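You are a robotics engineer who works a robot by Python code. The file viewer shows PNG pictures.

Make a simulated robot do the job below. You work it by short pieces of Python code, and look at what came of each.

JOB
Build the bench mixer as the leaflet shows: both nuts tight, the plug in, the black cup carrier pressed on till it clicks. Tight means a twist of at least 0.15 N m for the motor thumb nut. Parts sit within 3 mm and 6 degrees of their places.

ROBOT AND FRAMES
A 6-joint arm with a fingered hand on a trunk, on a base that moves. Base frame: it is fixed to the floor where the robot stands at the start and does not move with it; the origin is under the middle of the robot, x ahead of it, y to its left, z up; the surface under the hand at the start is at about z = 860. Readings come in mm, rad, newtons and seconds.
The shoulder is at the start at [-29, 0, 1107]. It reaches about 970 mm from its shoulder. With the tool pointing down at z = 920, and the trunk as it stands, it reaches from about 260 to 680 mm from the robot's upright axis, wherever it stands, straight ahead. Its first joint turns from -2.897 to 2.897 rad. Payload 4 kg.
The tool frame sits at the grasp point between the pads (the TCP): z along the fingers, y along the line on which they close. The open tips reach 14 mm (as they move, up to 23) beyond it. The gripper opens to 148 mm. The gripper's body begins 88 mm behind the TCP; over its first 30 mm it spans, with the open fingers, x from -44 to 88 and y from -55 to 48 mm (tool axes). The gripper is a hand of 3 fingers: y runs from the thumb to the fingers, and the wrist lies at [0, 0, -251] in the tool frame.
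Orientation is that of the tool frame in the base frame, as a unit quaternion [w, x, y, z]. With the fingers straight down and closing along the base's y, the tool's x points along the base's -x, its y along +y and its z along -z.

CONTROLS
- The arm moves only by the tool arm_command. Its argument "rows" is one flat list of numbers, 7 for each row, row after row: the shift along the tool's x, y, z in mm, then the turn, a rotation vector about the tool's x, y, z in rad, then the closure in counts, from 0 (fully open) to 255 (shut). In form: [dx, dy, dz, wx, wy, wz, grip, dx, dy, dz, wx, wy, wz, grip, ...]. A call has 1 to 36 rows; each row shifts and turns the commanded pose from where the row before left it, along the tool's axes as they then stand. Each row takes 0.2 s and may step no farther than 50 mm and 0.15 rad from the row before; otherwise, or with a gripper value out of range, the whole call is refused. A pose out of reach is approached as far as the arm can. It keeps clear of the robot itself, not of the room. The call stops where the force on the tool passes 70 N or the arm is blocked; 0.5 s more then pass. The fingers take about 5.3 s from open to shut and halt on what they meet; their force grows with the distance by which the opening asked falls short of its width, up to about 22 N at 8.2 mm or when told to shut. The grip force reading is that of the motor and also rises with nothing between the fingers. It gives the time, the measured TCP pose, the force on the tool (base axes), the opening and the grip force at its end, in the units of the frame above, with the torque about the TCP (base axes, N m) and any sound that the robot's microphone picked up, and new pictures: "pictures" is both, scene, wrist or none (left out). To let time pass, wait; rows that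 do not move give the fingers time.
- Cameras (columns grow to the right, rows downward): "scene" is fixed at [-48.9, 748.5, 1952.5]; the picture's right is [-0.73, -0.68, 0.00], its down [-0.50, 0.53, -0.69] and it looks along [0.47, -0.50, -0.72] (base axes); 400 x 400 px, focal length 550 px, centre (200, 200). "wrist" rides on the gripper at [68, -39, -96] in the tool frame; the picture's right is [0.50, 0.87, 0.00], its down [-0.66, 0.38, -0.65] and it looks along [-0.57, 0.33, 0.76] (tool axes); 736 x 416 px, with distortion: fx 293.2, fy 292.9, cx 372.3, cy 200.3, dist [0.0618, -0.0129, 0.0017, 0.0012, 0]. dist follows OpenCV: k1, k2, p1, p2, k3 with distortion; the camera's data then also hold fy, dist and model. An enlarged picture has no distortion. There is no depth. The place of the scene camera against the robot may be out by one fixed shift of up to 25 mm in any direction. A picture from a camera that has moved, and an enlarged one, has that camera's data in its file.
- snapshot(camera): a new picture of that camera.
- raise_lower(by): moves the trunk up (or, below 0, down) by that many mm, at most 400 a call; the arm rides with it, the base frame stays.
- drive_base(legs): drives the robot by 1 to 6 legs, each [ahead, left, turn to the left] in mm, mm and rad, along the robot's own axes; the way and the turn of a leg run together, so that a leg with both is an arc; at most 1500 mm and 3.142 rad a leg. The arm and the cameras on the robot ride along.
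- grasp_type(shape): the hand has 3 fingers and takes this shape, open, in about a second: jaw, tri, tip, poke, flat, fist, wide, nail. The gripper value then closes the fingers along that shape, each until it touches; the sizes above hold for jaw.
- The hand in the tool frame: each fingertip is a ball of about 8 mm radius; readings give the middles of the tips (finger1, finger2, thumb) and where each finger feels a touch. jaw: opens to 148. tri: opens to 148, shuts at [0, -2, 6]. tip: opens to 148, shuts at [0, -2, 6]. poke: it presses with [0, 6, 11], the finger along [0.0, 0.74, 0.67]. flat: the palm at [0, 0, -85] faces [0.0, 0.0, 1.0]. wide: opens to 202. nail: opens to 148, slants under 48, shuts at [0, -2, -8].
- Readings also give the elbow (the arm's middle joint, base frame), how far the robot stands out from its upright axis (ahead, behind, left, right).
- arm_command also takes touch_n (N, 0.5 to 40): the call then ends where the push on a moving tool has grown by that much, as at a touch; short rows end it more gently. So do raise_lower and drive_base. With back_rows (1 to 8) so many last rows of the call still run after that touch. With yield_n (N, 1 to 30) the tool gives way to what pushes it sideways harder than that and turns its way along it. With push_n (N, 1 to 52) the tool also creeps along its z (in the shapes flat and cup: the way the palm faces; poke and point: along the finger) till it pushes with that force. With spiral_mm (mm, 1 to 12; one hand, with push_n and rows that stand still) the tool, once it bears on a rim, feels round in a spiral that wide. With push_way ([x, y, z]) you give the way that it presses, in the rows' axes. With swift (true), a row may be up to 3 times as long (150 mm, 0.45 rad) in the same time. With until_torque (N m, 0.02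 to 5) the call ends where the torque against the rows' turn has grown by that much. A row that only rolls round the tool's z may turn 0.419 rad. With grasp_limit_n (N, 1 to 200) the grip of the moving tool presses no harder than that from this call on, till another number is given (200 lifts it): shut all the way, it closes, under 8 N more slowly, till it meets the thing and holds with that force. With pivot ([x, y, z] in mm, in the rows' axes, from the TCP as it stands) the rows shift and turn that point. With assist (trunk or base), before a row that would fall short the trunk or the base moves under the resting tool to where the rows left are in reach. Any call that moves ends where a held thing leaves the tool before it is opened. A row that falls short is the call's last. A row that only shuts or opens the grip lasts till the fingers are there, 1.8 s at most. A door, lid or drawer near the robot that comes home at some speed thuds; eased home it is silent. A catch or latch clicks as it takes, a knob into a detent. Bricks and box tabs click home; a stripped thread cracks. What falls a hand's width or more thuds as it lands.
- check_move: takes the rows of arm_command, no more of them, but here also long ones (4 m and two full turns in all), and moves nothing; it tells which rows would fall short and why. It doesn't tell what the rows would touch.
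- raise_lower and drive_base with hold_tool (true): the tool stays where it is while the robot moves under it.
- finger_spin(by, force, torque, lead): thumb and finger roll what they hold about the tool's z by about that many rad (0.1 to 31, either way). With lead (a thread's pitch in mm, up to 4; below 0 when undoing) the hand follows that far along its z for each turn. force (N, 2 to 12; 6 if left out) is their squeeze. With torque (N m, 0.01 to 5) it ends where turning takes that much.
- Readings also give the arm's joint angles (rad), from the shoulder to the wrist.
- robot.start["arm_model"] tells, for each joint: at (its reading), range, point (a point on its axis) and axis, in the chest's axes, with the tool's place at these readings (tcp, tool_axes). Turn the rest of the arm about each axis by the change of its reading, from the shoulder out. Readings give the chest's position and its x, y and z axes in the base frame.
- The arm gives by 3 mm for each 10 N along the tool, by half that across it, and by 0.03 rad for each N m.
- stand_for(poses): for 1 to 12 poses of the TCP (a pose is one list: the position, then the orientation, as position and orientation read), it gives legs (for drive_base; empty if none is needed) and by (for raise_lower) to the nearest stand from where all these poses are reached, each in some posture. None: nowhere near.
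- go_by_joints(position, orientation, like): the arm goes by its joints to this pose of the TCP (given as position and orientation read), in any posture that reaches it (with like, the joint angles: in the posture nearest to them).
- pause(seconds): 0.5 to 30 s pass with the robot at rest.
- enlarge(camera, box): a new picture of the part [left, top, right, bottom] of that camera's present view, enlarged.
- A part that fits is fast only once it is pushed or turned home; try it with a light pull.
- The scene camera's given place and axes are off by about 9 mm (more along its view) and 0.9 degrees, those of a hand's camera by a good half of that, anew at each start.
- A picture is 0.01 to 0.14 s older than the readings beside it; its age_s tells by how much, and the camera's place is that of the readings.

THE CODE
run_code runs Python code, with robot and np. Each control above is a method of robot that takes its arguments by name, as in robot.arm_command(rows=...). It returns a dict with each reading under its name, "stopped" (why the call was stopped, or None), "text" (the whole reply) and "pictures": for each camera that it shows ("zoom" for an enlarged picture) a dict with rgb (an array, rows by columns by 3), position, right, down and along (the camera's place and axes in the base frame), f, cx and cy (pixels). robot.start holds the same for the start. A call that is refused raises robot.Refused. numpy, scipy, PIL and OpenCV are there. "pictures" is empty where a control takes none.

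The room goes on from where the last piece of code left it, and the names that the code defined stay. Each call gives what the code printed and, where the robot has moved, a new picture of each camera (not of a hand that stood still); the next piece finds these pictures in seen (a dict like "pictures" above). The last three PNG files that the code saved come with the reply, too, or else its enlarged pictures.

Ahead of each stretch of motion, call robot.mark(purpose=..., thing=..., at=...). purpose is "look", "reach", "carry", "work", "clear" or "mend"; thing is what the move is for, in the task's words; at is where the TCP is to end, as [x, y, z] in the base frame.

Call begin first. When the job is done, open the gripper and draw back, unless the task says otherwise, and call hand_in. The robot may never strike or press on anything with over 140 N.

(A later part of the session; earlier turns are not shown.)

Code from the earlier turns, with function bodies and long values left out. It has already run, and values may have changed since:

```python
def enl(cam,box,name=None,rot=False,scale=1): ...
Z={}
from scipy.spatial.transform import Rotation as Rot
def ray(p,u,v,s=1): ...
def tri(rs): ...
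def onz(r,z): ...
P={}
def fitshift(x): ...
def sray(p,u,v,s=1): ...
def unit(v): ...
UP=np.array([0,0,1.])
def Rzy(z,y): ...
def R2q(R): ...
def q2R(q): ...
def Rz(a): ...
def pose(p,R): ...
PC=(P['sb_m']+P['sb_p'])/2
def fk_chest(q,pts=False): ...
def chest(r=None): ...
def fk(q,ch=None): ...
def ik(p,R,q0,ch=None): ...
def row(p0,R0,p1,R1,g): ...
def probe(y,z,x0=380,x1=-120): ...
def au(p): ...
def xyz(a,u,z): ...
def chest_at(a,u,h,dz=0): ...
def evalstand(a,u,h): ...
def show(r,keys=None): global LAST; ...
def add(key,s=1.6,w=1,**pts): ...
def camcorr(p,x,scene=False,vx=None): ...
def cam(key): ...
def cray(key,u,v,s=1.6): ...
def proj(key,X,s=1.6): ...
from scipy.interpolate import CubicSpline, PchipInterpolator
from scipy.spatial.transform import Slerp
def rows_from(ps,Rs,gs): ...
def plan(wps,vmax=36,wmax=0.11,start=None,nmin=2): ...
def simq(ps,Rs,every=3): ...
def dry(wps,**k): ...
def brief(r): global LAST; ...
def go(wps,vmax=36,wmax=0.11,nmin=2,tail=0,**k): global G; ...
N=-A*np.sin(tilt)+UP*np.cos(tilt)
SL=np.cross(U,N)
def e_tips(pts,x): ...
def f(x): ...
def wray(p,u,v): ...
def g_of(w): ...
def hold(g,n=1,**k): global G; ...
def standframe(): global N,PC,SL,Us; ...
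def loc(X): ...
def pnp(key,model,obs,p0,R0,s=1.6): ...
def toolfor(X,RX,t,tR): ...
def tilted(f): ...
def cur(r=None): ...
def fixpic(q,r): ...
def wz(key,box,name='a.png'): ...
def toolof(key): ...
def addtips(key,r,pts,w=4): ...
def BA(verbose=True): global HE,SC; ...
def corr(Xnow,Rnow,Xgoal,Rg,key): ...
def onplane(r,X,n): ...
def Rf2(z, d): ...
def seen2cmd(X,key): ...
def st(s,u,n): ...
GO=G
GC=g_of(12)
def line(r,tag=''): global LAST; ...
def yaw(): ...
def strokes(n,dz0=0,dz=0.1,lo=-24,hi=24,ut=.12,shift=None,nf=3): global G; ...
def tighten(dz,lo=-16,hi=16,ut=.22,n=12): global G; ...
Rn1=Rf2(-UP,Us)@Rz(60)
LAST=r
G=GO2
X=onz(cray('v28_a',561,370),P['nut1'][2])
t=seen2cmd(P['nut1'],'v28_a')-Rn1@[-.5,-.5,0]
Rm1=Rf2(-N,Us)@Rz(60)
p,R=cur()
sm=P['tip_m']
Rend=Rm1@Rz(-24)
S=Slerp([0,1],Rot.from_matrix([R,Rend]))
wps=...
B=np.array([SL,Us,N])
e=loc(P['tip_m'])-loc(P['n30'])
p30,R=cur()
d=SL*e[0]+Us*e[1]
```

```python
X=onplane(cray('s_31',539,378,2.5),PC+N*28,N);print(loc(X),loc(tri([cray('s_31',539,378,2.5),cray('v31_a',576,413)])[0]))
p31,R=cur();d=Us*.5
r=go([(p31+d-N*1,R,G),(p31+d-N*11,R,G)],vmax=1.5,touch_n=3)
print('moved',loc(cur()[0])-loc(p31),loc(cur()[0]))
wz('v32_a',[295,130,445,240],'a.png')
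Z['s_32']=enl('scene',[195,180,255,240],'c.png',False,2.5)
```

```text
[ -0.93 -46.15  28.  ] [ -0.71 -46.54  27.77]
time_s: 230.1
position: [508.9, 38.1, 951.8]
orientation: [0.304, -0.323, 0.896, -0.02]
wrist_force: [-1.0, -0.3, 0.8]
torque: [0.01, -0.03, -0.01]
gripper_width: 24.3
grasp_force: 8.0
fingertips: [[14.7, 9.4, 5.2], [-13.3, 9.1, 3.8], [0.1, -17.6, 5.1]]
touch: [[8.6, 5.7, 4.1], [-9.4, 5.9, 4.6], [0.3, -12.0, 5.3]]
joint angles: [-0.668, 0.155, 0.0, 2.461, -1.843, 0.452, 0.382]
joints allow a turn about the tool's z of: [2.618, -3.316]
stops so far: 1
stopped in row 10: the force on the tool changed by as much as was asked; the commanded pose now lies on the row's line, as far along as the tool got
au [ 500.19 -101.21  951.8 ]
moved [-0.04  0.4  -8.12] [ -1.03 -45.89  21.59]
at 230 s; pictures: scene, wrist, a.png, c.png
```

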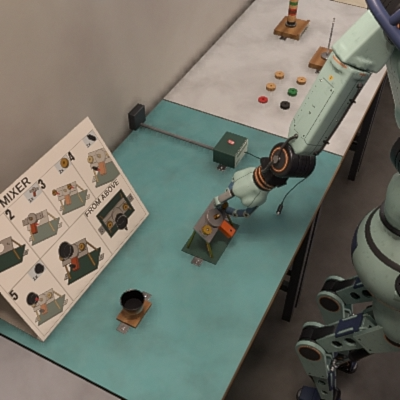

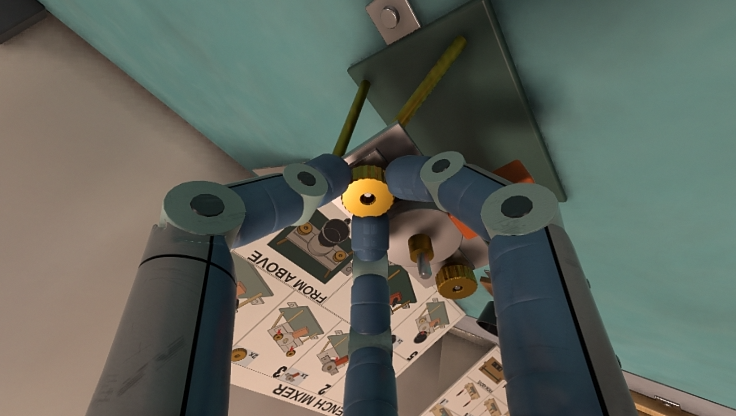

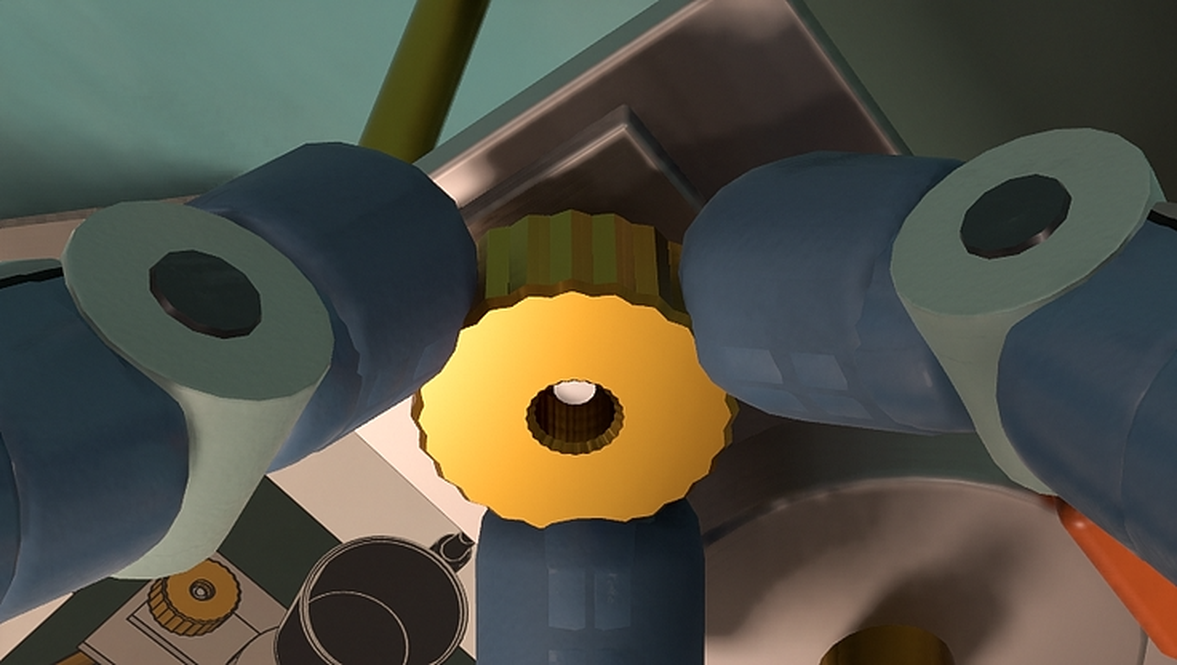

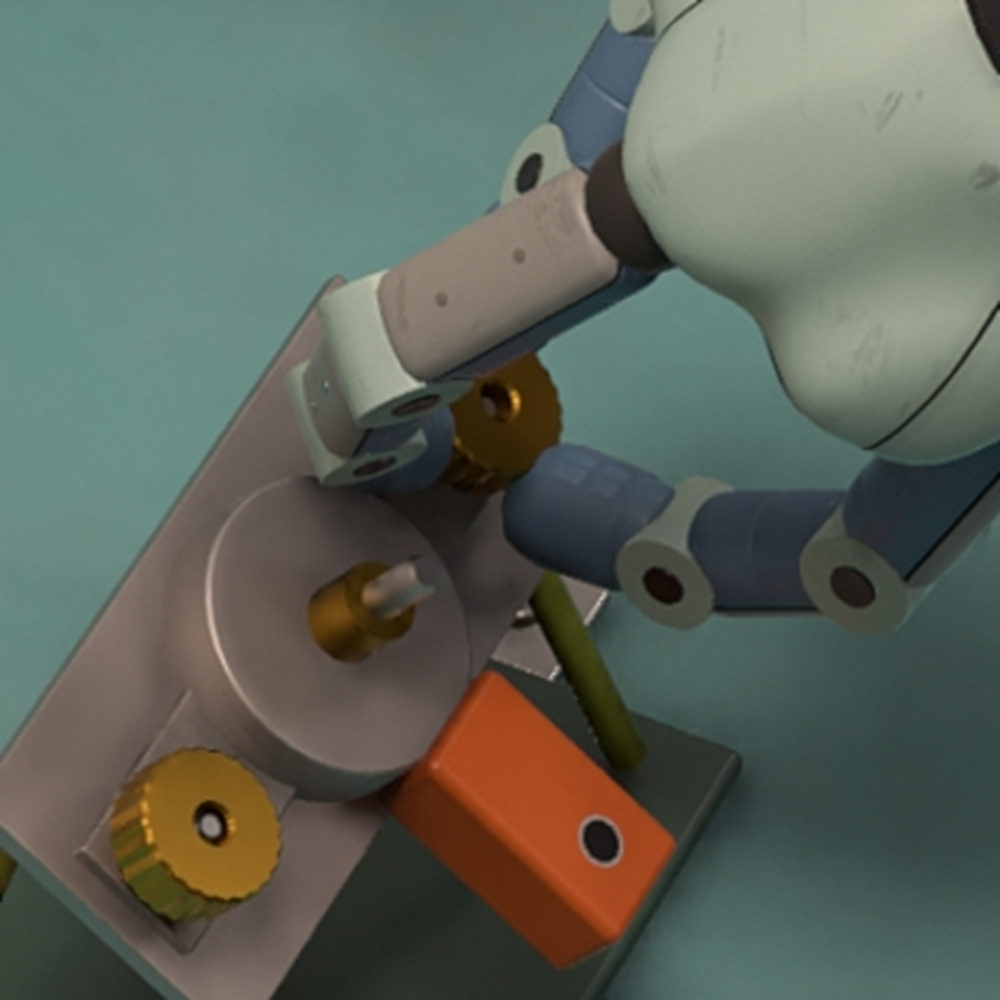

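```python
RREF=Rm1
robot.mark(purpose='work',thing='second thumb nut',at=[float(x) for x in cur()[0]-N*2])
w=float((np.radians(24)-yaw())/3)
r=line(robot.arm_command(rows=[0,0,.04,0,0,w,GC]*3,until_torque=.12,grasp_limit_n=9),'fwd');G=GC
r=strokes(8,dz=.08)
wz('v33_a',[295,130,445,240],'a.png')
```

```text
fwd t 231.1 pos [ -0.4 -44.9  21.7] yaw 24.1 F [ 0.1 -0.4 -0.6] T [ 0.01  0.   -0.02] w 25.2 9.1   
back t 233.8 pos [ -0.7 -45.3  21.1] yaw -24.1 F [-0.4 -0.4 -0.6] T [0.01 0.   0.02] w 22.4 6.3   
fwd  t 234.8 pos [ -0.  -44.4  20.4] yaw 24.1 F [ 1.6  0.  -0.9] T [-0.   -0.    0.05] w 22.7 8.7   
     tips deg [-0.7, -4.3, 1.3]
back t 237.7 pos [  0.4 -45.4  20.5] yaw -24.0 F [ 1.5  1.1 -0.9] T [ 0.03 -0.01  0.04] w 20.3 6.4   
fwd  t 238.8 pos [ -0.2 -46.1  20.2] yaw 24.2 F [ 1.9  0.5 -1.6] T [0.02 0.01 0.02] w 20.6 6.9   
     tips deg [1.4, -3.3, 0.7]
back t 241.7 pos [ -1.5 -45.7  19.8] yaw -24.0 F [ 0.8 -0.1 -0.4] T [ 0.01 -0.   -0.01] w 23.0 8.9   
fwd  t 242.7 pos [ -1.3 -45.7  19.4] yaw 23.9 F [ 1.8  0.6 -1.1] T [ 0.02 -0.02  0.  ] w 22.9 9.2   
     tips deg [-2.1, -1.9, 0.7]
back t 245.6 pos [ -1.3 -44.3  20.3] yaw -24.4 F [ 0.2  1.  -1. ] T [0.   0.03 0.01] w 20.9 8.9   
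fwd  t 246.7 pos [ -0.8 -44.5  20.3] yaw 24.3 F [ 1.9 -0.2 -1.9] T [ 0.05 -0.02  0.  ] w 21.6 9.2   
     tips deg [1.8, 0.0, 0.7]
back t 249.6 pos [ -0.7 -45.1  20.4] yaw -24.1 F [ 0.6 -0.1 -1.5] T [-0.01 -0.05 -0.03] w 23.3 6.5   
fwd  t 250.7 pos [ -1.  -44.8  19.8] yaw 24.2 F [ 1.   0.2 -0.8] T [-0.03 -0.    0.01] w 22.0 6.7   
     tips deg [-1.1, 1.7, 0.7]
back t 253.5 pos [ -0.1 -45.   20. ] yaw -24.0 F [ 1.1 -1.4 -0.7] T [-0.01  0.01  0.02] w 20.3 9.4   
fwd  t 254.7 pos [ -0.5 -45.9  20.3] yaw 24.2 F [ 2.4 -1.1 -1.7] T [ 0.02 -0.01 -0.01] w 20.2 9.1   
     tips deg [2.7, 1.9, -1.0]
back t 257.5 pos [  0.4 -45.2  21. ] yaw -24.1 F [-0.5 -0.7  0.2] T [-0.03 -0.02  0.01] w 21.2 6.5   
fwd  t 258.6 pos [  0.7 -45.   20.4] yaw 24.2 F [-0.  -0.4  0. ] T [ 0.03 -0.01  0.01] w 21.4 8.4   
     tips deg [-2.4, 1.9, 1.4]
back t 261.5 pos [ -0.8 -46.   20.3] yaw -24.1 F [ 1.6  0.1 -1.4] T [ 0.02  0.02 -0.02] w 20.3 6.5   
fwd  t 262.8 pos [ -0.7 -44.7  20. ] yaw 24.3 F [ 0.9 -4.2 -1.2] T [-0.01 -0.01  0.02] w 20.6 9.4   
     tips deg [-2.2, 2.4, 1.7]
at 263 s; pictures: scene, wrist, a.png
```

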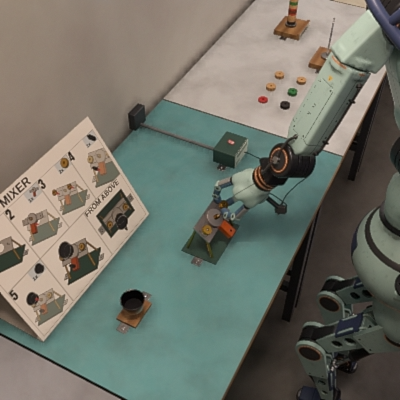

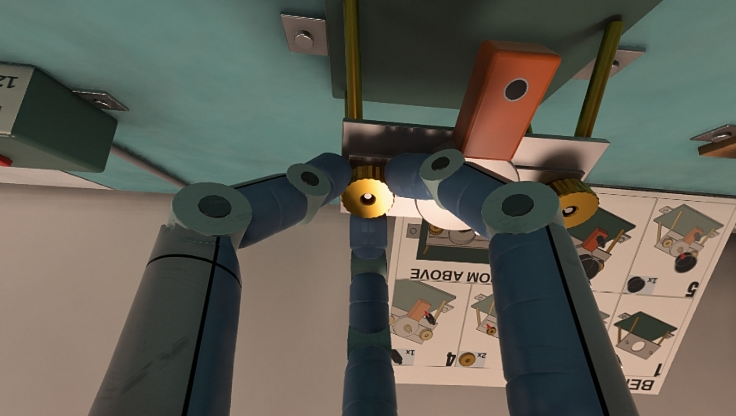

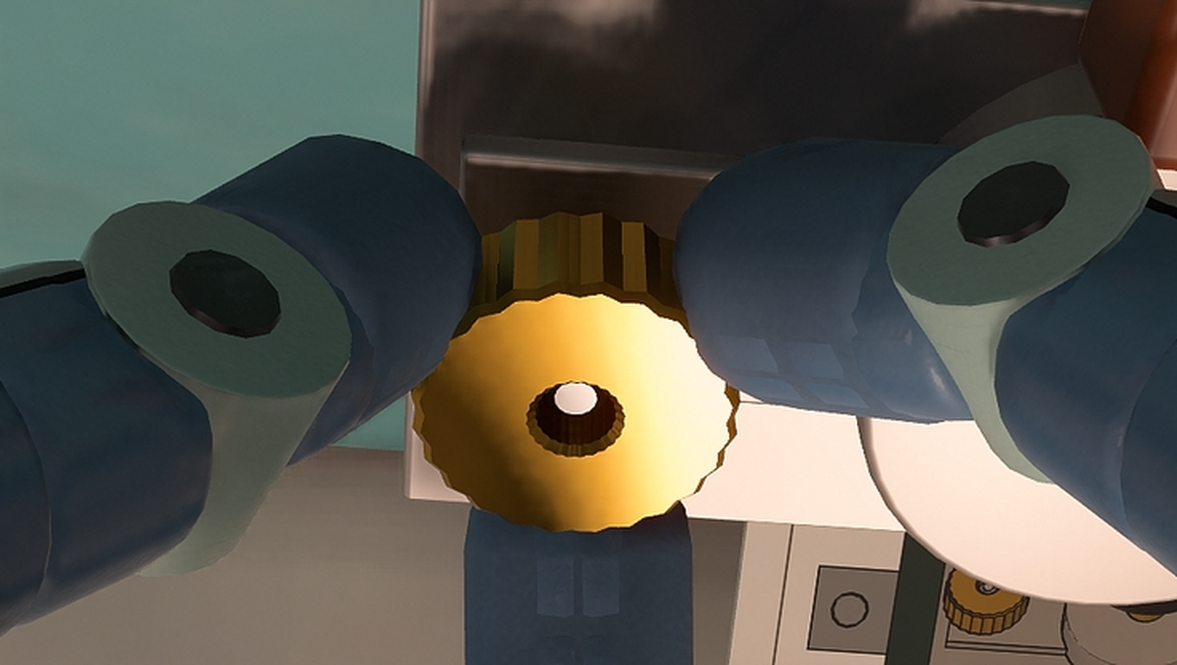

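```python
r=strokes(14,dz=.05,shift=SL*.2)
wz('v34_a',[295,130,445,240],'a.png')
```

```text
back t 265.7 pos [  0.6 -44.6  20.8] yaw -24.3 F [ 0.2 -1.3 -0. ] T [0. 0. 0.] w 22.1 6.3   
fwd  t 266.8 pos [ -0.2 -45.3  19.9] yaw 23.8 F [ 0.4 -0.5  0.5] T [0.   0.   0.02] w 22.1 6.3   
     tips deg [-4.1, -2.4, -1.0]
back t 269.3 pos [  0.4 -45.   19.7] yaw -24.1 F [ 0.3 -1.2 -1.2] T [-0.01  0.02  0.03] w 20.8 8.7   
fwd  t 270.4 pos [  0.2 -45.4  19.2] yaw 24.3 F [ 1.6 -0.8 -0. ] T [0.01 0.01 0.01] w 21.9 9.2   
     tips deg [-1.4, 0.3, -1.0]
back t 273.3 pos [  0.1 -44.6  19.4] yaw -24.4 F [ 1.1 -1.8 -1.2] T [ 0.02  0.01 -0.03] w 21.6 8.8   
fwd  t 274.5 pos [  0.5 -45.7  19.5] yaw 24.2 F [ 1.1 -0.2 -0.7] T [-0.01  0.02  0.01] w 21.1 8.8   
     tips deg [-1.2, -3.3, -1.0]
back t 277.5 pos [ -0.1 -46.1  21. ] yaw -24.3 F [-0.6 -0.5 -0.1] T [-0.02  0.01 -0.01] w 20.7 6.8   
fwd  t 278.6 pos [ -0.4 -45.8  20.4] yaw 24.4 F [-0.4 -0.2 -0.3] T [-0.    0.03  0.  ] w 20.3 6.4   
     tips deg [-1.7, 1.5, -1.0]
back t 281.5 pos [ -0.4 -45.   20.2] yaw -24.1 F [ 0.7 -0.8 -0.6] T [-0.01 -0.02 -0.04] w 22.9 9.2   
fwd  t 282.6 pos [ -0.5 -45.2  19.9] yaw 24.2 F [ 0.5 -0.1 -0.4] T [0.02 0.03 0.01] w 22.5 9.2   
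     tips deg [-1.8, -2.1, -0.3]
back t 285.0 pos [ -0.4 -45.3  20.4] yaw -24.4 F [-0.3  0.3 -0. ] T [ 0.01 -0.01  0.03] w 20.6 7.0   
fwd  t 286.1 pos [ -0.1 -45.1  19.4] yaw 24.1 F [ 0.5  0.6 -0.8] T [0.03 0.03 0.04] w 21.8 9.0   
     tips deg [-2.0, 3.3, -0.3]
back t 288.7 pos [  0.5 -45.8  19.5] yaw -23.9 F [ 0.  -0.3 -0. ] T [ 0.01 -0.02 -0.06] w 21.0 8.1   
fwd  t 289.7 pos [  0.  -45.1  19.8] yaw 24.0 F [ 2.2 -1.1 -2.3] T [-0.   -0.02 -0.01] w 21.5 8.7   
     tips deg [-0.8, -0.3, -0.3]
back t 292.6 pos [ -0.5 -44.9  20.3] yaw -24.2 F [ 0.2  0.1 -0.3] T [ 0.03 -0.01 -0.01] w 21.5 7.1   
fwd  t 293.7 pos [ -0.1 -44.6  20.3] yaw 23.9 F [ 1.1  1.2 -0.6] T [ 0.04 -0.01  0.03] w 20.5 9.1   
     tips deg [-2.1, -2.1, -1.7]
back t 296.8 pos [ -0.5 -45.1  20.2] yaw -24.1 F [ 0.9 -0.8 -0.7] T [-0.01  0.02 -0.02] w 21.6 9.0   
fwd  t 297.9 pos [ -0.1 -44.8  20.3] yaw 24.3 F [ 1.  -1.6 -0.5] T [-0.01  0.01  0.03] w 21.4 9.5   
     tips deg [-0.6, -2.2, -1.7]
back t 300.8 pos [ -0.3 -44.8  20.9] yaw -24.3 F [ 0.7 -0.7 -0.3] T [0.01 0.02 0.03] w 22.2 6.4   
fwd  t 301.9 pos [ -0.5 -44.8  20.2] yaw 24.3 F [ 1.  -0.  -0.7] T [0.01 0.02 0.03] w 22.9 6.2   
     tips deg [-0.6, 2.4, 2.4]
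back t 304.5 pos [ -0.6 -45.3  19.8] yaw -24.1 F [ 0.5  0.2 -0.3] T [-0.   -0.   -0.02] w 21.3 8.5   
fwd  t 305.8 pos [  0.3 -44.9  20.5] yaw 23.9 F [ 1.5 -0.7 -1.6] T [-0.03 -0.03  0.04] w 21.4 6.5   
     tips deg [-4.3, 2.4, 1.4]
back t 308.6 pos [  0.2 -44.5  20. ] yaw -24.1 F [ 0.   0.1 -0.4] T [-0.    0.01 -0.01] w 21.6 9.2   
fwd  t 309.8 pos [ -0.2 -44.7  20.1] yaw 24.3 F [ 0.9  1.  -1.7] T [-0.01 -0.02  0.03] w 20.6 8.5   
     tips deg [-1.8, 0.3, 0.7]
back t 312.8 pos [ -0.2 -44.9  21.1] yaw -24.0 F [0.3 0.4 0.2] T [ 0.03 -0.02 -0.04] w 22.4 9.3   
fwd  t 313.8 pos [  0.4 -45.3  20.9] yaw 23.7 F [ 1.4  0.1 -1. ] T [ 0.01 -0.03  0.02] w 21.9 9.0   
     tips deg [-1.3, -5.1, 0.7]
back t 316.7 pos [ -0.  -45.6  20.7] yaw -24.0 F [ 0.7 -0.4  0.3] T [-0.01  0.    0.06] w 21.2 6.8   
fwd  t 317.7 pos [ -0.6 -45.   20.5] yaw 24.1 F [ 2.2 -1.3 -1.2] T [-0.02  0.01  0.02] w 20.7 8.7   
     tips deg [0.2, 3.0, 0.7]
at 318 s; pictures: scene, wrist, a.png
```

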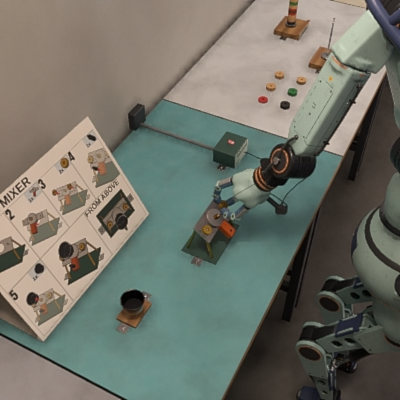

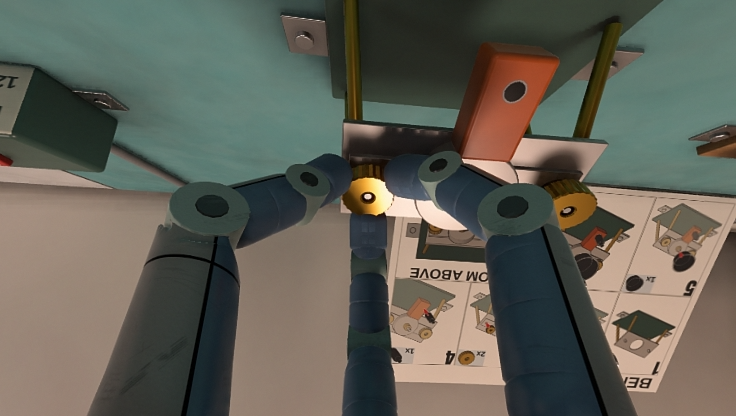

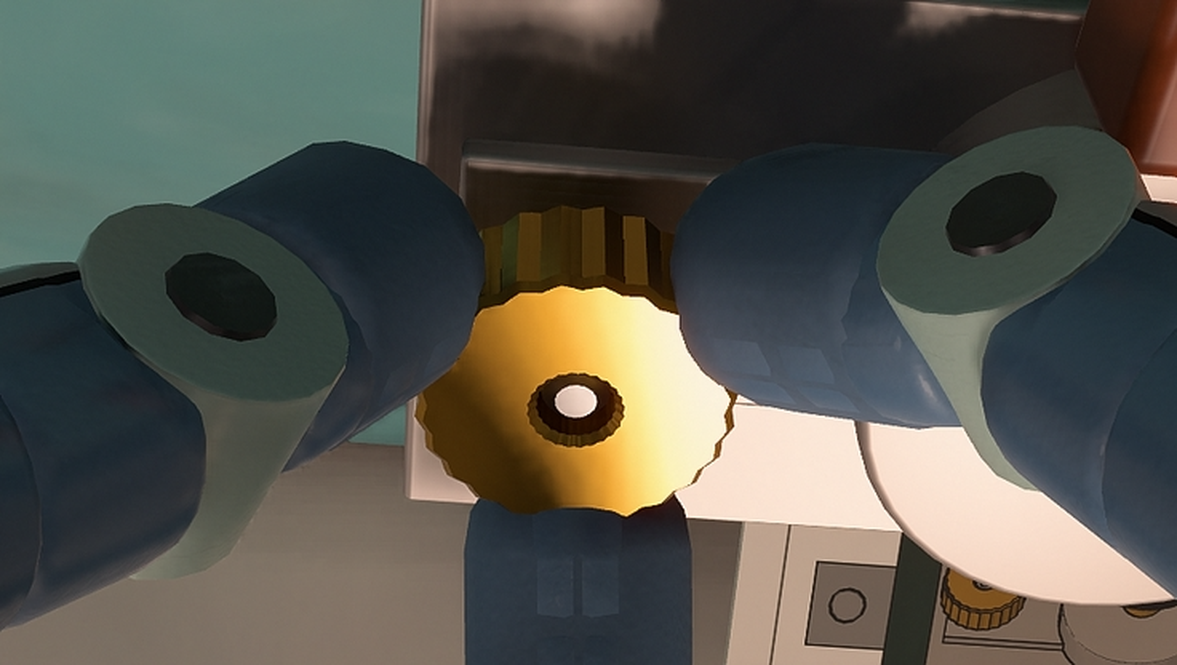

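```python
for i in range(6):
    r=strokes(1,dz=.1)
    if r['stopped'] or N@r['torque']>.07: break
else: print('not seated yet')
if i<5 or r['stopped']:
    r=tighten(0.2,lo=-22,hi=22,ut=.21,n=14)
wz('v35_a',[295,130,445,240],'a.png')
```

```text
back t 320.6 pos [ -0.1 -45.2  19.6] yaw -24.2 F [ 0.4 -0.6 -0.4] T [-0.06  0.01 -0.  ] w 23.3 6.4   
fwd  t 321.7 pos [  0.1 -45.3  19.3] yaw 24.4 F [ 1.2  0.4 -0.7] T [-0.01  0.02  0.06] w 21.6 9.5   
     tips deg [-2.7, -2.8, -2.9]
back t 324.8 pos [ -0.3 -45.   19.4] yaw -24.2 F [ 0.  -1.2 -0.6] T [-0.01  0.01  0.04] w 22.5 8.1   
fwd  t 325.8 pos [ -0.2 -45.7  19.2] yaw 24.0 F [ 1.1 -0.2  0.5] T [0.03 0.   0.06] w 22.3 7.4   
     tips deg [-2.1, -5.1, -1.0]
back t 328.7 pos [ -0.1 -45.4  19.9] yaw -23.9 F [ 0.6 -1.2 -0. ] T [ 0.03 -0.02 -0.06] w 20.7 6.3   
fwd  t 330.7 pos [ -0.3 -45.   20.2] yaw 23.5 F [-0.2  0.2 -0.4] T [-0.06  0.01  0.16] w 20.2 9.0 stopped in row 3: the torque grew by the amount asked; the commanded pose is now the measured one  
     tips deg [-7.7, -2.8, -1.6]
regrip t 333.7 pos [ -0.6 -45.5  19.9] yaw -22.0 F [ 0.5 -0.2 -0.4] T [-0.   -0.   -0.02] w 17.2 14.7   
[[13.9, 8.6, 6.1], [-14.8, 7.7, 6.6], [0.3, -15.8, 5.0]] [[10.0, 5.7, 6.1], [-10.6, 4.3, 5.9], [-0.2, -10.9, 6.3]]
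tight t 337.3 pos [ -0.2 -45.4  19.4] yaw 4.8 F [ 1.3 -1.6 -1.9] T [-0.03 -0.04  0.19] w 17.6 22.5 stopped in row 10: the torque grew by the amount asked; the commanded pose is now the measured one  
[[14.4, 7.0, 5.5], [-13.1, 7.3, 5.4], [-0.1, -15.4, 5.9]] [[9.5, 4.8, 5.0], [-9.0, 5.1, 4.9], [-0.2, -10.9, 6.2]]
at 337 s; pictures: scene, wrist, a.png
```

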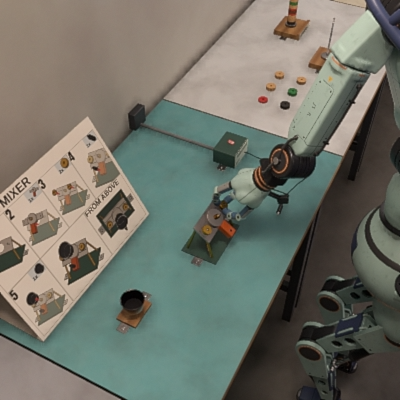

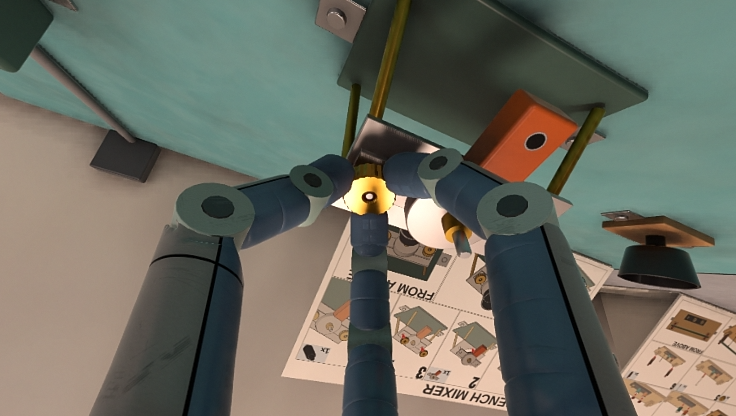

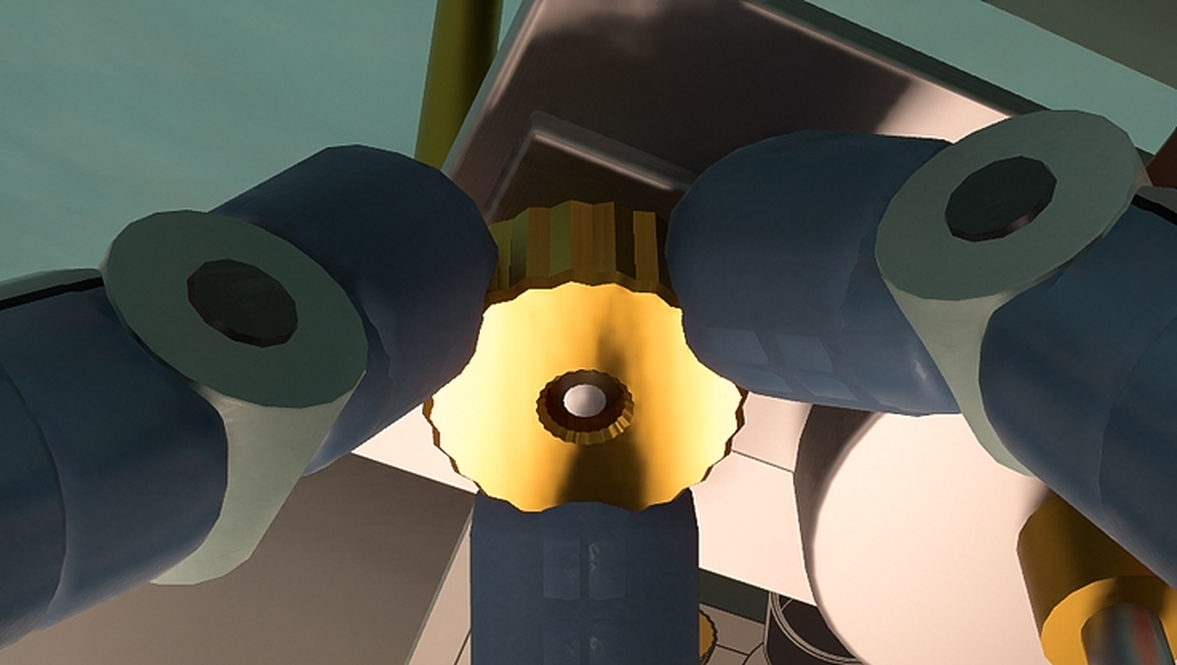

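```python
r=line(robot.arm_command(rows=[0,0,0,0,0,.045,255]*4,until_torque=.07),'tight')
print([round(float(N@robot.arm_command(rows=[0,0,0,0,0,0,255])['torque']),3) for i in range(2)])
Z['s_36']=enl('scene',[240,140,330,230],'c.png',False,2.5)
Z['s_36b']=enl('scene',[262,190,302,230],'b.png',False,2)
# plug measures from the first hand-camera picture
zc=867
for n,uv in dict(tip=(959,408),front=(880,397),rear=(661,368),relief=(576,356),cab1=(400,326),cab2=(200,252),cab3=(0,160)).items(): print(n,au(onz(cray('w_plug',*uv),zc)))
for n,a,b in (('body',(884,345),(875,449)),('pin',(915,377),(909,425)),('rel1',(661,333),(655,400)),('rel2',(579,332),(574,381)),('cab',(500,330),(497,360))): print(n,np.linalg.norm(onz(cray('w_plug',*a),zc)-onz(cray('w_plug',*b),zc))*abs(cray('w_plug',*a)[1][2]))
```

```text
tight t 338.5 pos [ -0.6 -45.4  19.3] yaw 15.2 F [ 1.   0.2 -1.2] T [-0.03  0.    0.3 ] w 17.3 22.1   
[0.282, 0.263]
tip [ 394.26 -199.17  867.  ]
front [ 395.21 -208.55  867.  ]
rear [ 397.99 -234.3   867.  ]
relief [ 398.97 -244.23  867.  ]
cab1 [ 400.35 -264.68  867.  ]
cab2 [ 397.07 -287.91  867.  ]
cab3 [ 391.76 -310.54  867.  ]
body 12.023396141416809
pin 5.569986541201786
rel1 7.661927400650313
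rel2 5.592105308622562
cab 3.40513922348265
at 339 s; pictures: scene, wrist, c.png, b.png
```

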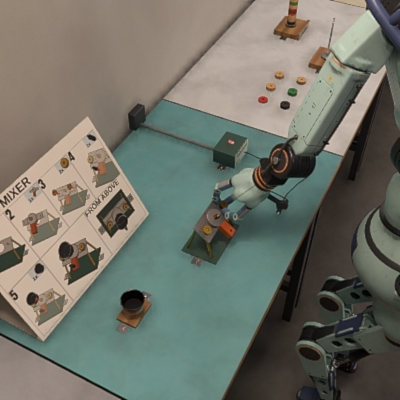

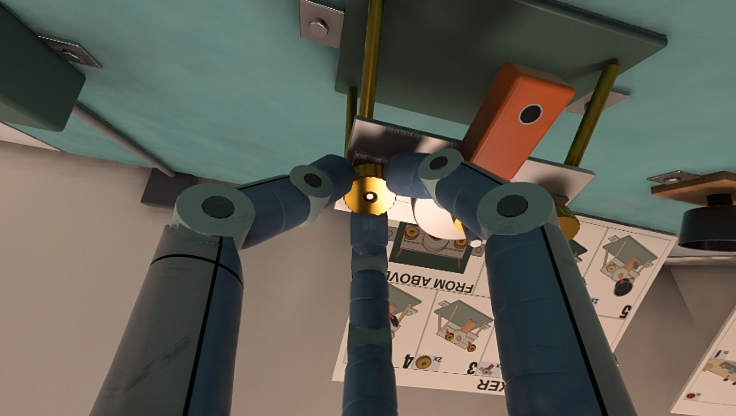

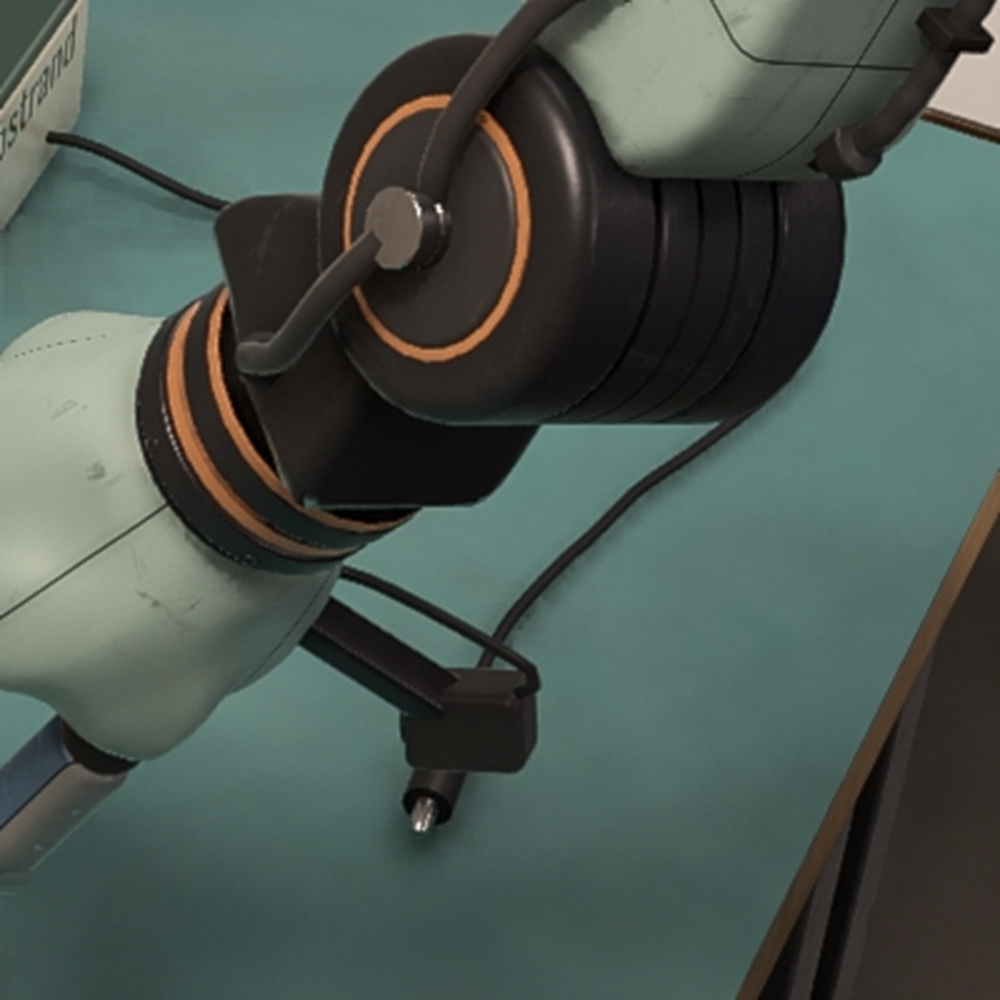

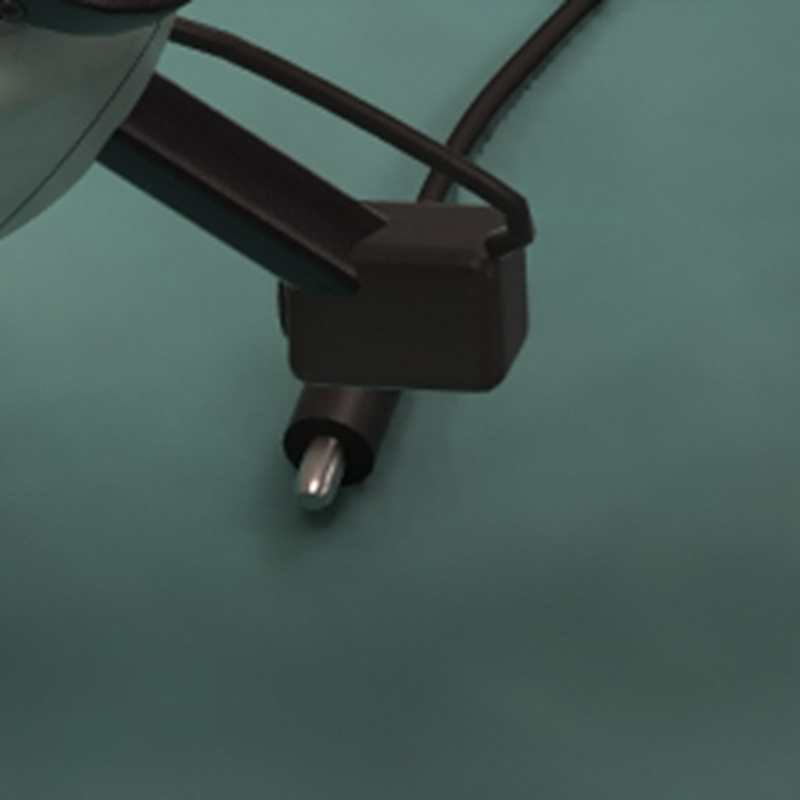

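```python
pf=onz(cray('w_plug',880,397),866);pr=onz(cray('w_plug',576,356),866)
E=unit(pf-pr);TH=np.radians(50)
def Rplug(e,up,th=TH): return Rzy(e*np.sin(th)-up*np.cos(th),-(e*np.cos(th)+up*np.sin(th)))
Rpk=Rplug(E,UP);ppk=pf-E*19+UP*2-Rpk@[0,7.5,5]
SK=onplane(cray('s_32',602,841,2.5),PC+N*16.5,N);print('sock',loc(SK))
for al in (20,28,35):
    up2=-Us*np.cos(np.radians(al))+SL*np.sin(np.radians(al))
    Rin=Rplug(-N,up2);pin=SK+N*19+up2*2-Rin@[0,7.5,5]
    print(al,au(Rin[:,2]),[ik(pin,Rin,[-.3,.2,0,2.3,q5,.6,q7])[0] for q5,q7 in ((1,0),)])
for q7 in (-2,0,2): print(ik(ppk,Rpk,[.3,.4,0,2.3,1.3,.9,q7]))
print(LAST['joint angles'])
p,R=cur();print(Rot.from_matrix(R.T@Rpk).as_rotvec()*57.3,Rot.from_matrix(Rpk.T@Rin).as_rotvec()*57.3)
```

```text
sock [-50.06  -0.6   16.5 ]
20 [ 0.27  0.6  -0.75] [array([-0.25,  0.2 ,  0.  ,  2.53,  1.92,  0.56, -3.74])]
28 [ 0.2   0.57 -0.8 ] [array([-0.27,  0.19,  0.  ,  2.46,  1.65,  0.49, -3.57])]
35 [ 0.15  0.53 -0.84] [array([-0.3 ,  0.18,  0.  ,  2.41,  1.39,  0.45, -3.39])]
(array([0.38, 0.53, 0.  , 2.35, 1.02, 0.98, 0.1 ]), np.float64(4.512264741891209e-09))
(array([0.38, 0.53, 0.  , 2.35, 1.02, 0.98, 0.1 ]), np.float64(2.3093562773567112e-10))
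(array([0.38, 0.53, 0.  , 2.35, 1.02, 0.98, 0.1 ]), np.float64(9.254641013320132e-08))
[-0.667, 0.161, 0.0, 2.463, -1.876, 0.457, 1.1]
[ 62.37  65.42 151.66] [  5.19  27.62 133.8 ]
at 339 s; pictures: none, as the robot has not moved
```

```python
def jwps(pts,Rend,qend,gend,n=10,f0=0.0,q0=None,g0=None):
    """positions through pts (fraction,p); orientation follows straight joint motion"""
    q0=np.array(LAST['joint angles']) if q0 is None else q0;p,R=cur();g0=G if g0 is None else g0
    sp=PchipInterpolator([0]+[a for a,_ in pts],np.array([au(p)]+[au(b) for _,b in pts]))
    out=[]
    for s in np.linspace(0,1,n+1)[1:]:
        f=np.clip((s-f0)/(1-f0),0,1)
        out.append((xyz(*sp(s)),Rend if s==1 else (R if f==0 else Rot.from_matrix(fk(q0+(qend-q0)*f)[1]).as_matrix()),g0+(gend-g0)*f))
    return out
hov=ppk+UP*28-E*10
qh,e=ik(hov,Rpk,[.38,.53,0,2.35,1.02,.98,.1]);p,R=cur()
GP=g_of(23)
wps=jwps([(.1,p+N*28),(.5,xyz(455,-165,965)),(1,hov)],Rpk,qh,GP,f0=.1,g0=GO)
dry(wps,vmax=16,wmax=.135)
```

```text
28 rows; max 14.63322137351512 0.133892628371746
0 [ 502. -101.  949.] [-0.67  0.16  0.    2.46 -1.88  0.46  1.1 ] 0.0
3 [ 484. -101.  972.] [-0.73  0.08  0.    2.47 -1.61  0.49  0.91] 0.0
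6 [ 474. -111.  971.] [-0.8   0.16  0.    2.31 -1.07  0.74  0.76] 0.0
9 [ 467. -133.  969.] [-0.73  0.24  0.    2.14 -0.73  0.94  0.7 ] 0.0
12 [ 459. -156.  967.] [-0.6   0.32  0.    2.   -0.45  1.1   0.68] 0.0
15 [ 449. -174.  962.] [-0.43  0.37  0.    1.9  -0.2   1.22  0.68] 0.0
18 [ 438. -190.  953.] [-0.24  0.4   0.    1.9   0.05  1.26  0.67] 0.0
21 [ 426. -206.  940.] [-0.04  0.41  0.    1.98  0.3   1.21  0.62] 0.0
24 [ 413. -221.  924.] [0.18 0.42 0.   2.14 0.59 1.12 0.47] 0.0
27 [ 400. -235.  907.] [0.38 0.44 0.   2.33 0.91 1.04 0.21] 0.0
28 [ 399. -236.  905.] [0.41 0.45 0.   2.35 0.95 1.03 0.17] 0.0
every row is in reach
fingertips at the last pose, as now bent (base frame): [[461.0, -115.0, 896.0], [435.0, -124.0, 895.0], [442.0, -106.0, 914.0]]
at 339 s; pictures: scene, wrist
```

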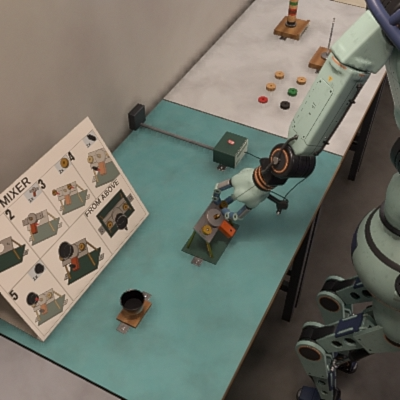

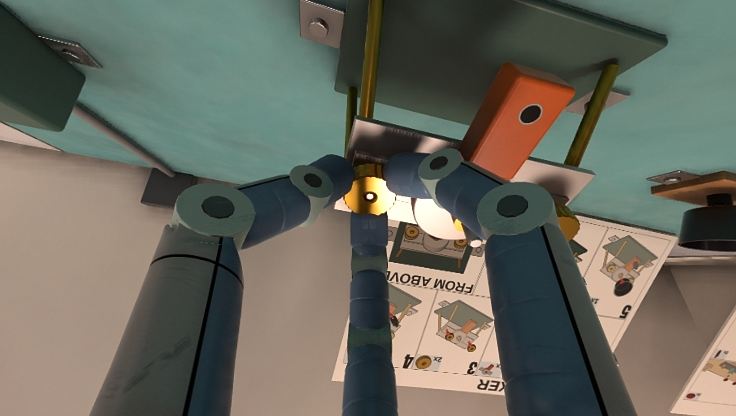

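```python
def handpts(rs=(20,20,20)):
    pts=[]
    for ang,r in zip((30,150,-90),rs):
        d=np.array([np.cos(np.radians(ang)),np.sin(np.radians(ang)),0]);z=np.array([0,0,1.])
        ch=[d*r+z*5.5,d*(r*.8+16)-z*11,d*(41+.47*r)-z*41,d*36-z*88]
        for a,b in zip(ch[:-1],ch[1:]):
            for t in np.linspace(0,1,5): pts.append(np.r_[a+(b-a)*t,8 if (t==0 and a is ch[0]) else 9.5])
    pts+=[np.r_[74,-42.5,-103,16],np.r_[0,0,-120,50],np.r_[0,0,-180,45],np.r_[0,0,-251,62]]
    return np.array(pts)
def sdbox(X,c,h): q=np.abs(X-c)-h;return np.linalg.norm(np.maximum(q,0),axis=1)+np.minimum(q.max(1),0)
def sdcyl(X,c,r,n0,n1): q=np.c_[np.linalg.norm(X[:,:2]-c,axis=1)-r,np.abs(X[:,2]-(n0+n1)/2)-(n1-n0)/2];return np.linalg.norm(np.maximum(q,0),axis=1)+np.minimum(q.max(1),0)
def clear(p,R,rs=(20,20,20),plug=False):
    H=handpts(rs);W=p+H[:,:3]@R.T;X=(W-PC)@B.T
    d=dict(plate=sdbox(X,[0,0,-2],[26,58,2]),block=sdbox(X,[-40.5,-.6,8.2],[18.6,10.7,8.3]),body=sdcyl(X,[-1,-.6],22.4,0,12),shaft=sdcyl(X,[-1,-.6],5,0,34.3),nm=sdcyl(X,[0,-45],11.6,0,16.6),np=sdcyl(X,[0,45],11.6,0,16.6),table=W[:,2]-860)
    if plug: d['plug']=sdcyl(X,[-50,-.6],6,16,62)
    d={k:float((v-H[:,3]).min()) for k,v in d.items()};k=min(d,key=d.get);return k,round(d[k],1)
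def blend(wps,Rend,w=.5,f0=0.):
    R=cur()[1];S=Slerp([0,1],Rot.from_matrix([R,Rend]));n=len(wps);out=[]
    for i,(p,Rj,g) in enumerate(wps):
        f=np.clip(((i+1)/n-f0)/(1-f0),0,1)
        out.append((p,Slerp([0,1],Rot.from_matrix([S(f).as_matrix(),Rj]))(w).as_matrix(),g))
    return out
wps=blend(jwps([(.1,p+N*30),(.45,xyz(455,-160,975)),(1,hov)],Rpk,qh,GP,f0=.1,g0=GO),Rpk,0.0,.1)
dry(wps,vmax=16,wmax=.135)
ps,Rs,gs=plan(wps,16,.135);print([clear(a,b,(23,)*3) for a,b in zip(ps,Rs)])
up2=-Us*np.cos(np.radians(27))+SL*np.sin(np.radians(27));Rin=Rplug(-N,up2);pin=SK+N*19+up2*2-Rin@[0,7.5,5]
print(clear(pin,Rin,(15,15,12)),clear(pin,Rin,(15,15,8)),clear(ppk,Rpk,(15,15,12)))
```

```text
27 rows; max 14.669575286311831 0.13199482471565338
0 [ 502. -101.  949.] [-0.67  0.16  0.    2.46 -1.88  0.46  1.1 ] 0.0
3 [ 483. -101.  974.] [-0.71  0.06  0.    2.48 -1.65  0.46  0.92] 0.0
6 [ 472. -113.  974.] [-0.66  0.05  0.    2.38 -0.98  0.47  0.57] 0.0
9 [ 464. -138.  975.] [-0.53  0.04  0.    2.31 -0.45  0.54  0.3 ] 0.0
12 [ 454. -161.  975.] [-0.37  0.05  0.    2.25 -0.06  0.66  0.15] 0.0
15 [ 444. -178.  971.] [-0.2   0.09  0.    2.22  0.22  0.78  0.12] 0.0
18 [ 432. -195.  959.] [-0.03  0.16  0.    2.22  0.45  0.88  0.12] 0.0
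21 [ 420. -211.  942.] [0.14 0.25 0.   2.26 0.65 0.95 0.14] 0.0
24 [ 408. -226.  922.] [0.3  0.36 0.   2.31 0.83 1.   0.16] 0.0
27 [ 399. -236.  905.] [0.41 0.45 0.   2.35 0.95 1.03 0.17] 0.0
every row is in reach
fingertips at the last pose, as now bent (base frame): [[461.0, -114.0, 896.0], [435.0, -124.0, 895.0], [442.0, -106.0, 914.0]]
[('body', 1.7), ('nm', 4.1), ('nm', 14.0), ('shaft', 21.0), ('nm', 21.8), ('nm', 22.4), ('nm', 23.7), ('nm', 27.3), ('nm', 32.1), ('nm', 34.4), ('nm', 37.7), ('nm', 41.2), ('nm', 44.9), ('nm', 49.1), ('nm', 53.3), ('nm', 57.1), ('nm', 61.3), ('nm', 66.4), ('nm', 72.5), ('table', 72.5), ('table', 66.3), ('table', 60.0), ('table', 53.3), ('table', 46.5), ('table', 39.6), ('table', 32.6), ('table', 27.1), ('table', 24.6)]
('block', -0.7) ('block', 0.8) ('table', -0.4)
at 339 s; pictures: scene, wrist
```

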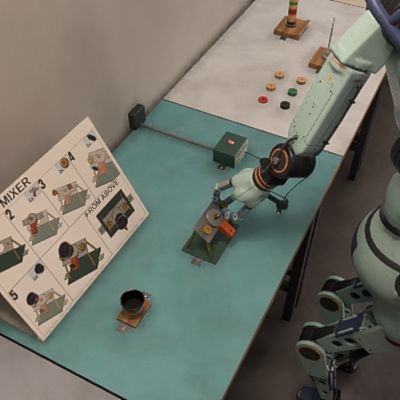

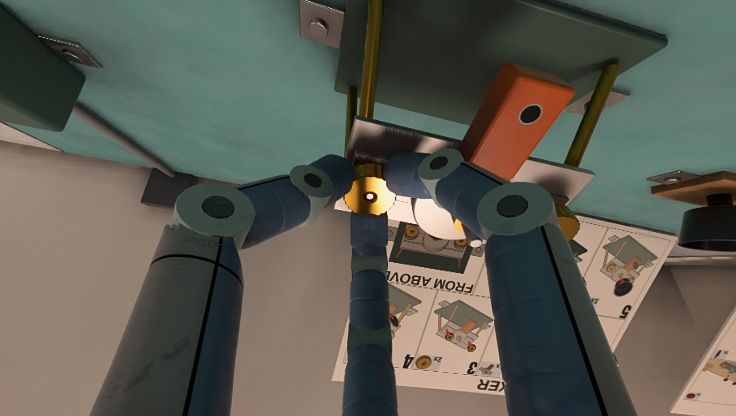

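```python
robot.mark(purpose='clear',thing='second thumb nut',at=[float(x) for x in p+N*30])
r=robot.arm_command(rows=[0,0,0,0,0,0,GO]);LAST=r;G=GO;print(r['gripper_width'])
ppk=pf-E*20+UP*2-Rpk@[0,7.5,5]
robot.mark(purpose='reach',thing='plug',at=[float(x) for x in ppk])
r=go(wps,vmax=16,wmax=.135,tail=1)
wz('v37_a',[255,80,505,260],'a.png')
Z['s_37']=enl('scene',[255,175,315,235],'c.png',False,2.5)
Z['s_37b']=enl('scene',[180,190,250,260],'b.png',False,2.5)
```

```text
32.0
time_s: 346.8
position: [446.1, -117.6, 905.1]
orientation: [-0.412, 0.892, 0.168, -0.079]
wrist_force: [-1.1, 0.2, 0.4]
torque: [-0.01, 0.01, -0.02]
gripper_width: 26.9
grasp_force: 0.1
fingertips: [[18.1, 11.1, 6.2], [-19.2, 10.1, 6.3], [0.2, -20.9, 6.2]]
joint angles: [0.405, 0.445, 0.0, 2.36, 0.955, 1.025, 0.171]
joints allow a turn about the tool's z of: [2.793, -3.142]
stops so far: 1
au [ 397.55 -234.07  905.1 ]
at 347 s; pictures: scene, wrist, a.png, c.png, b.png
```

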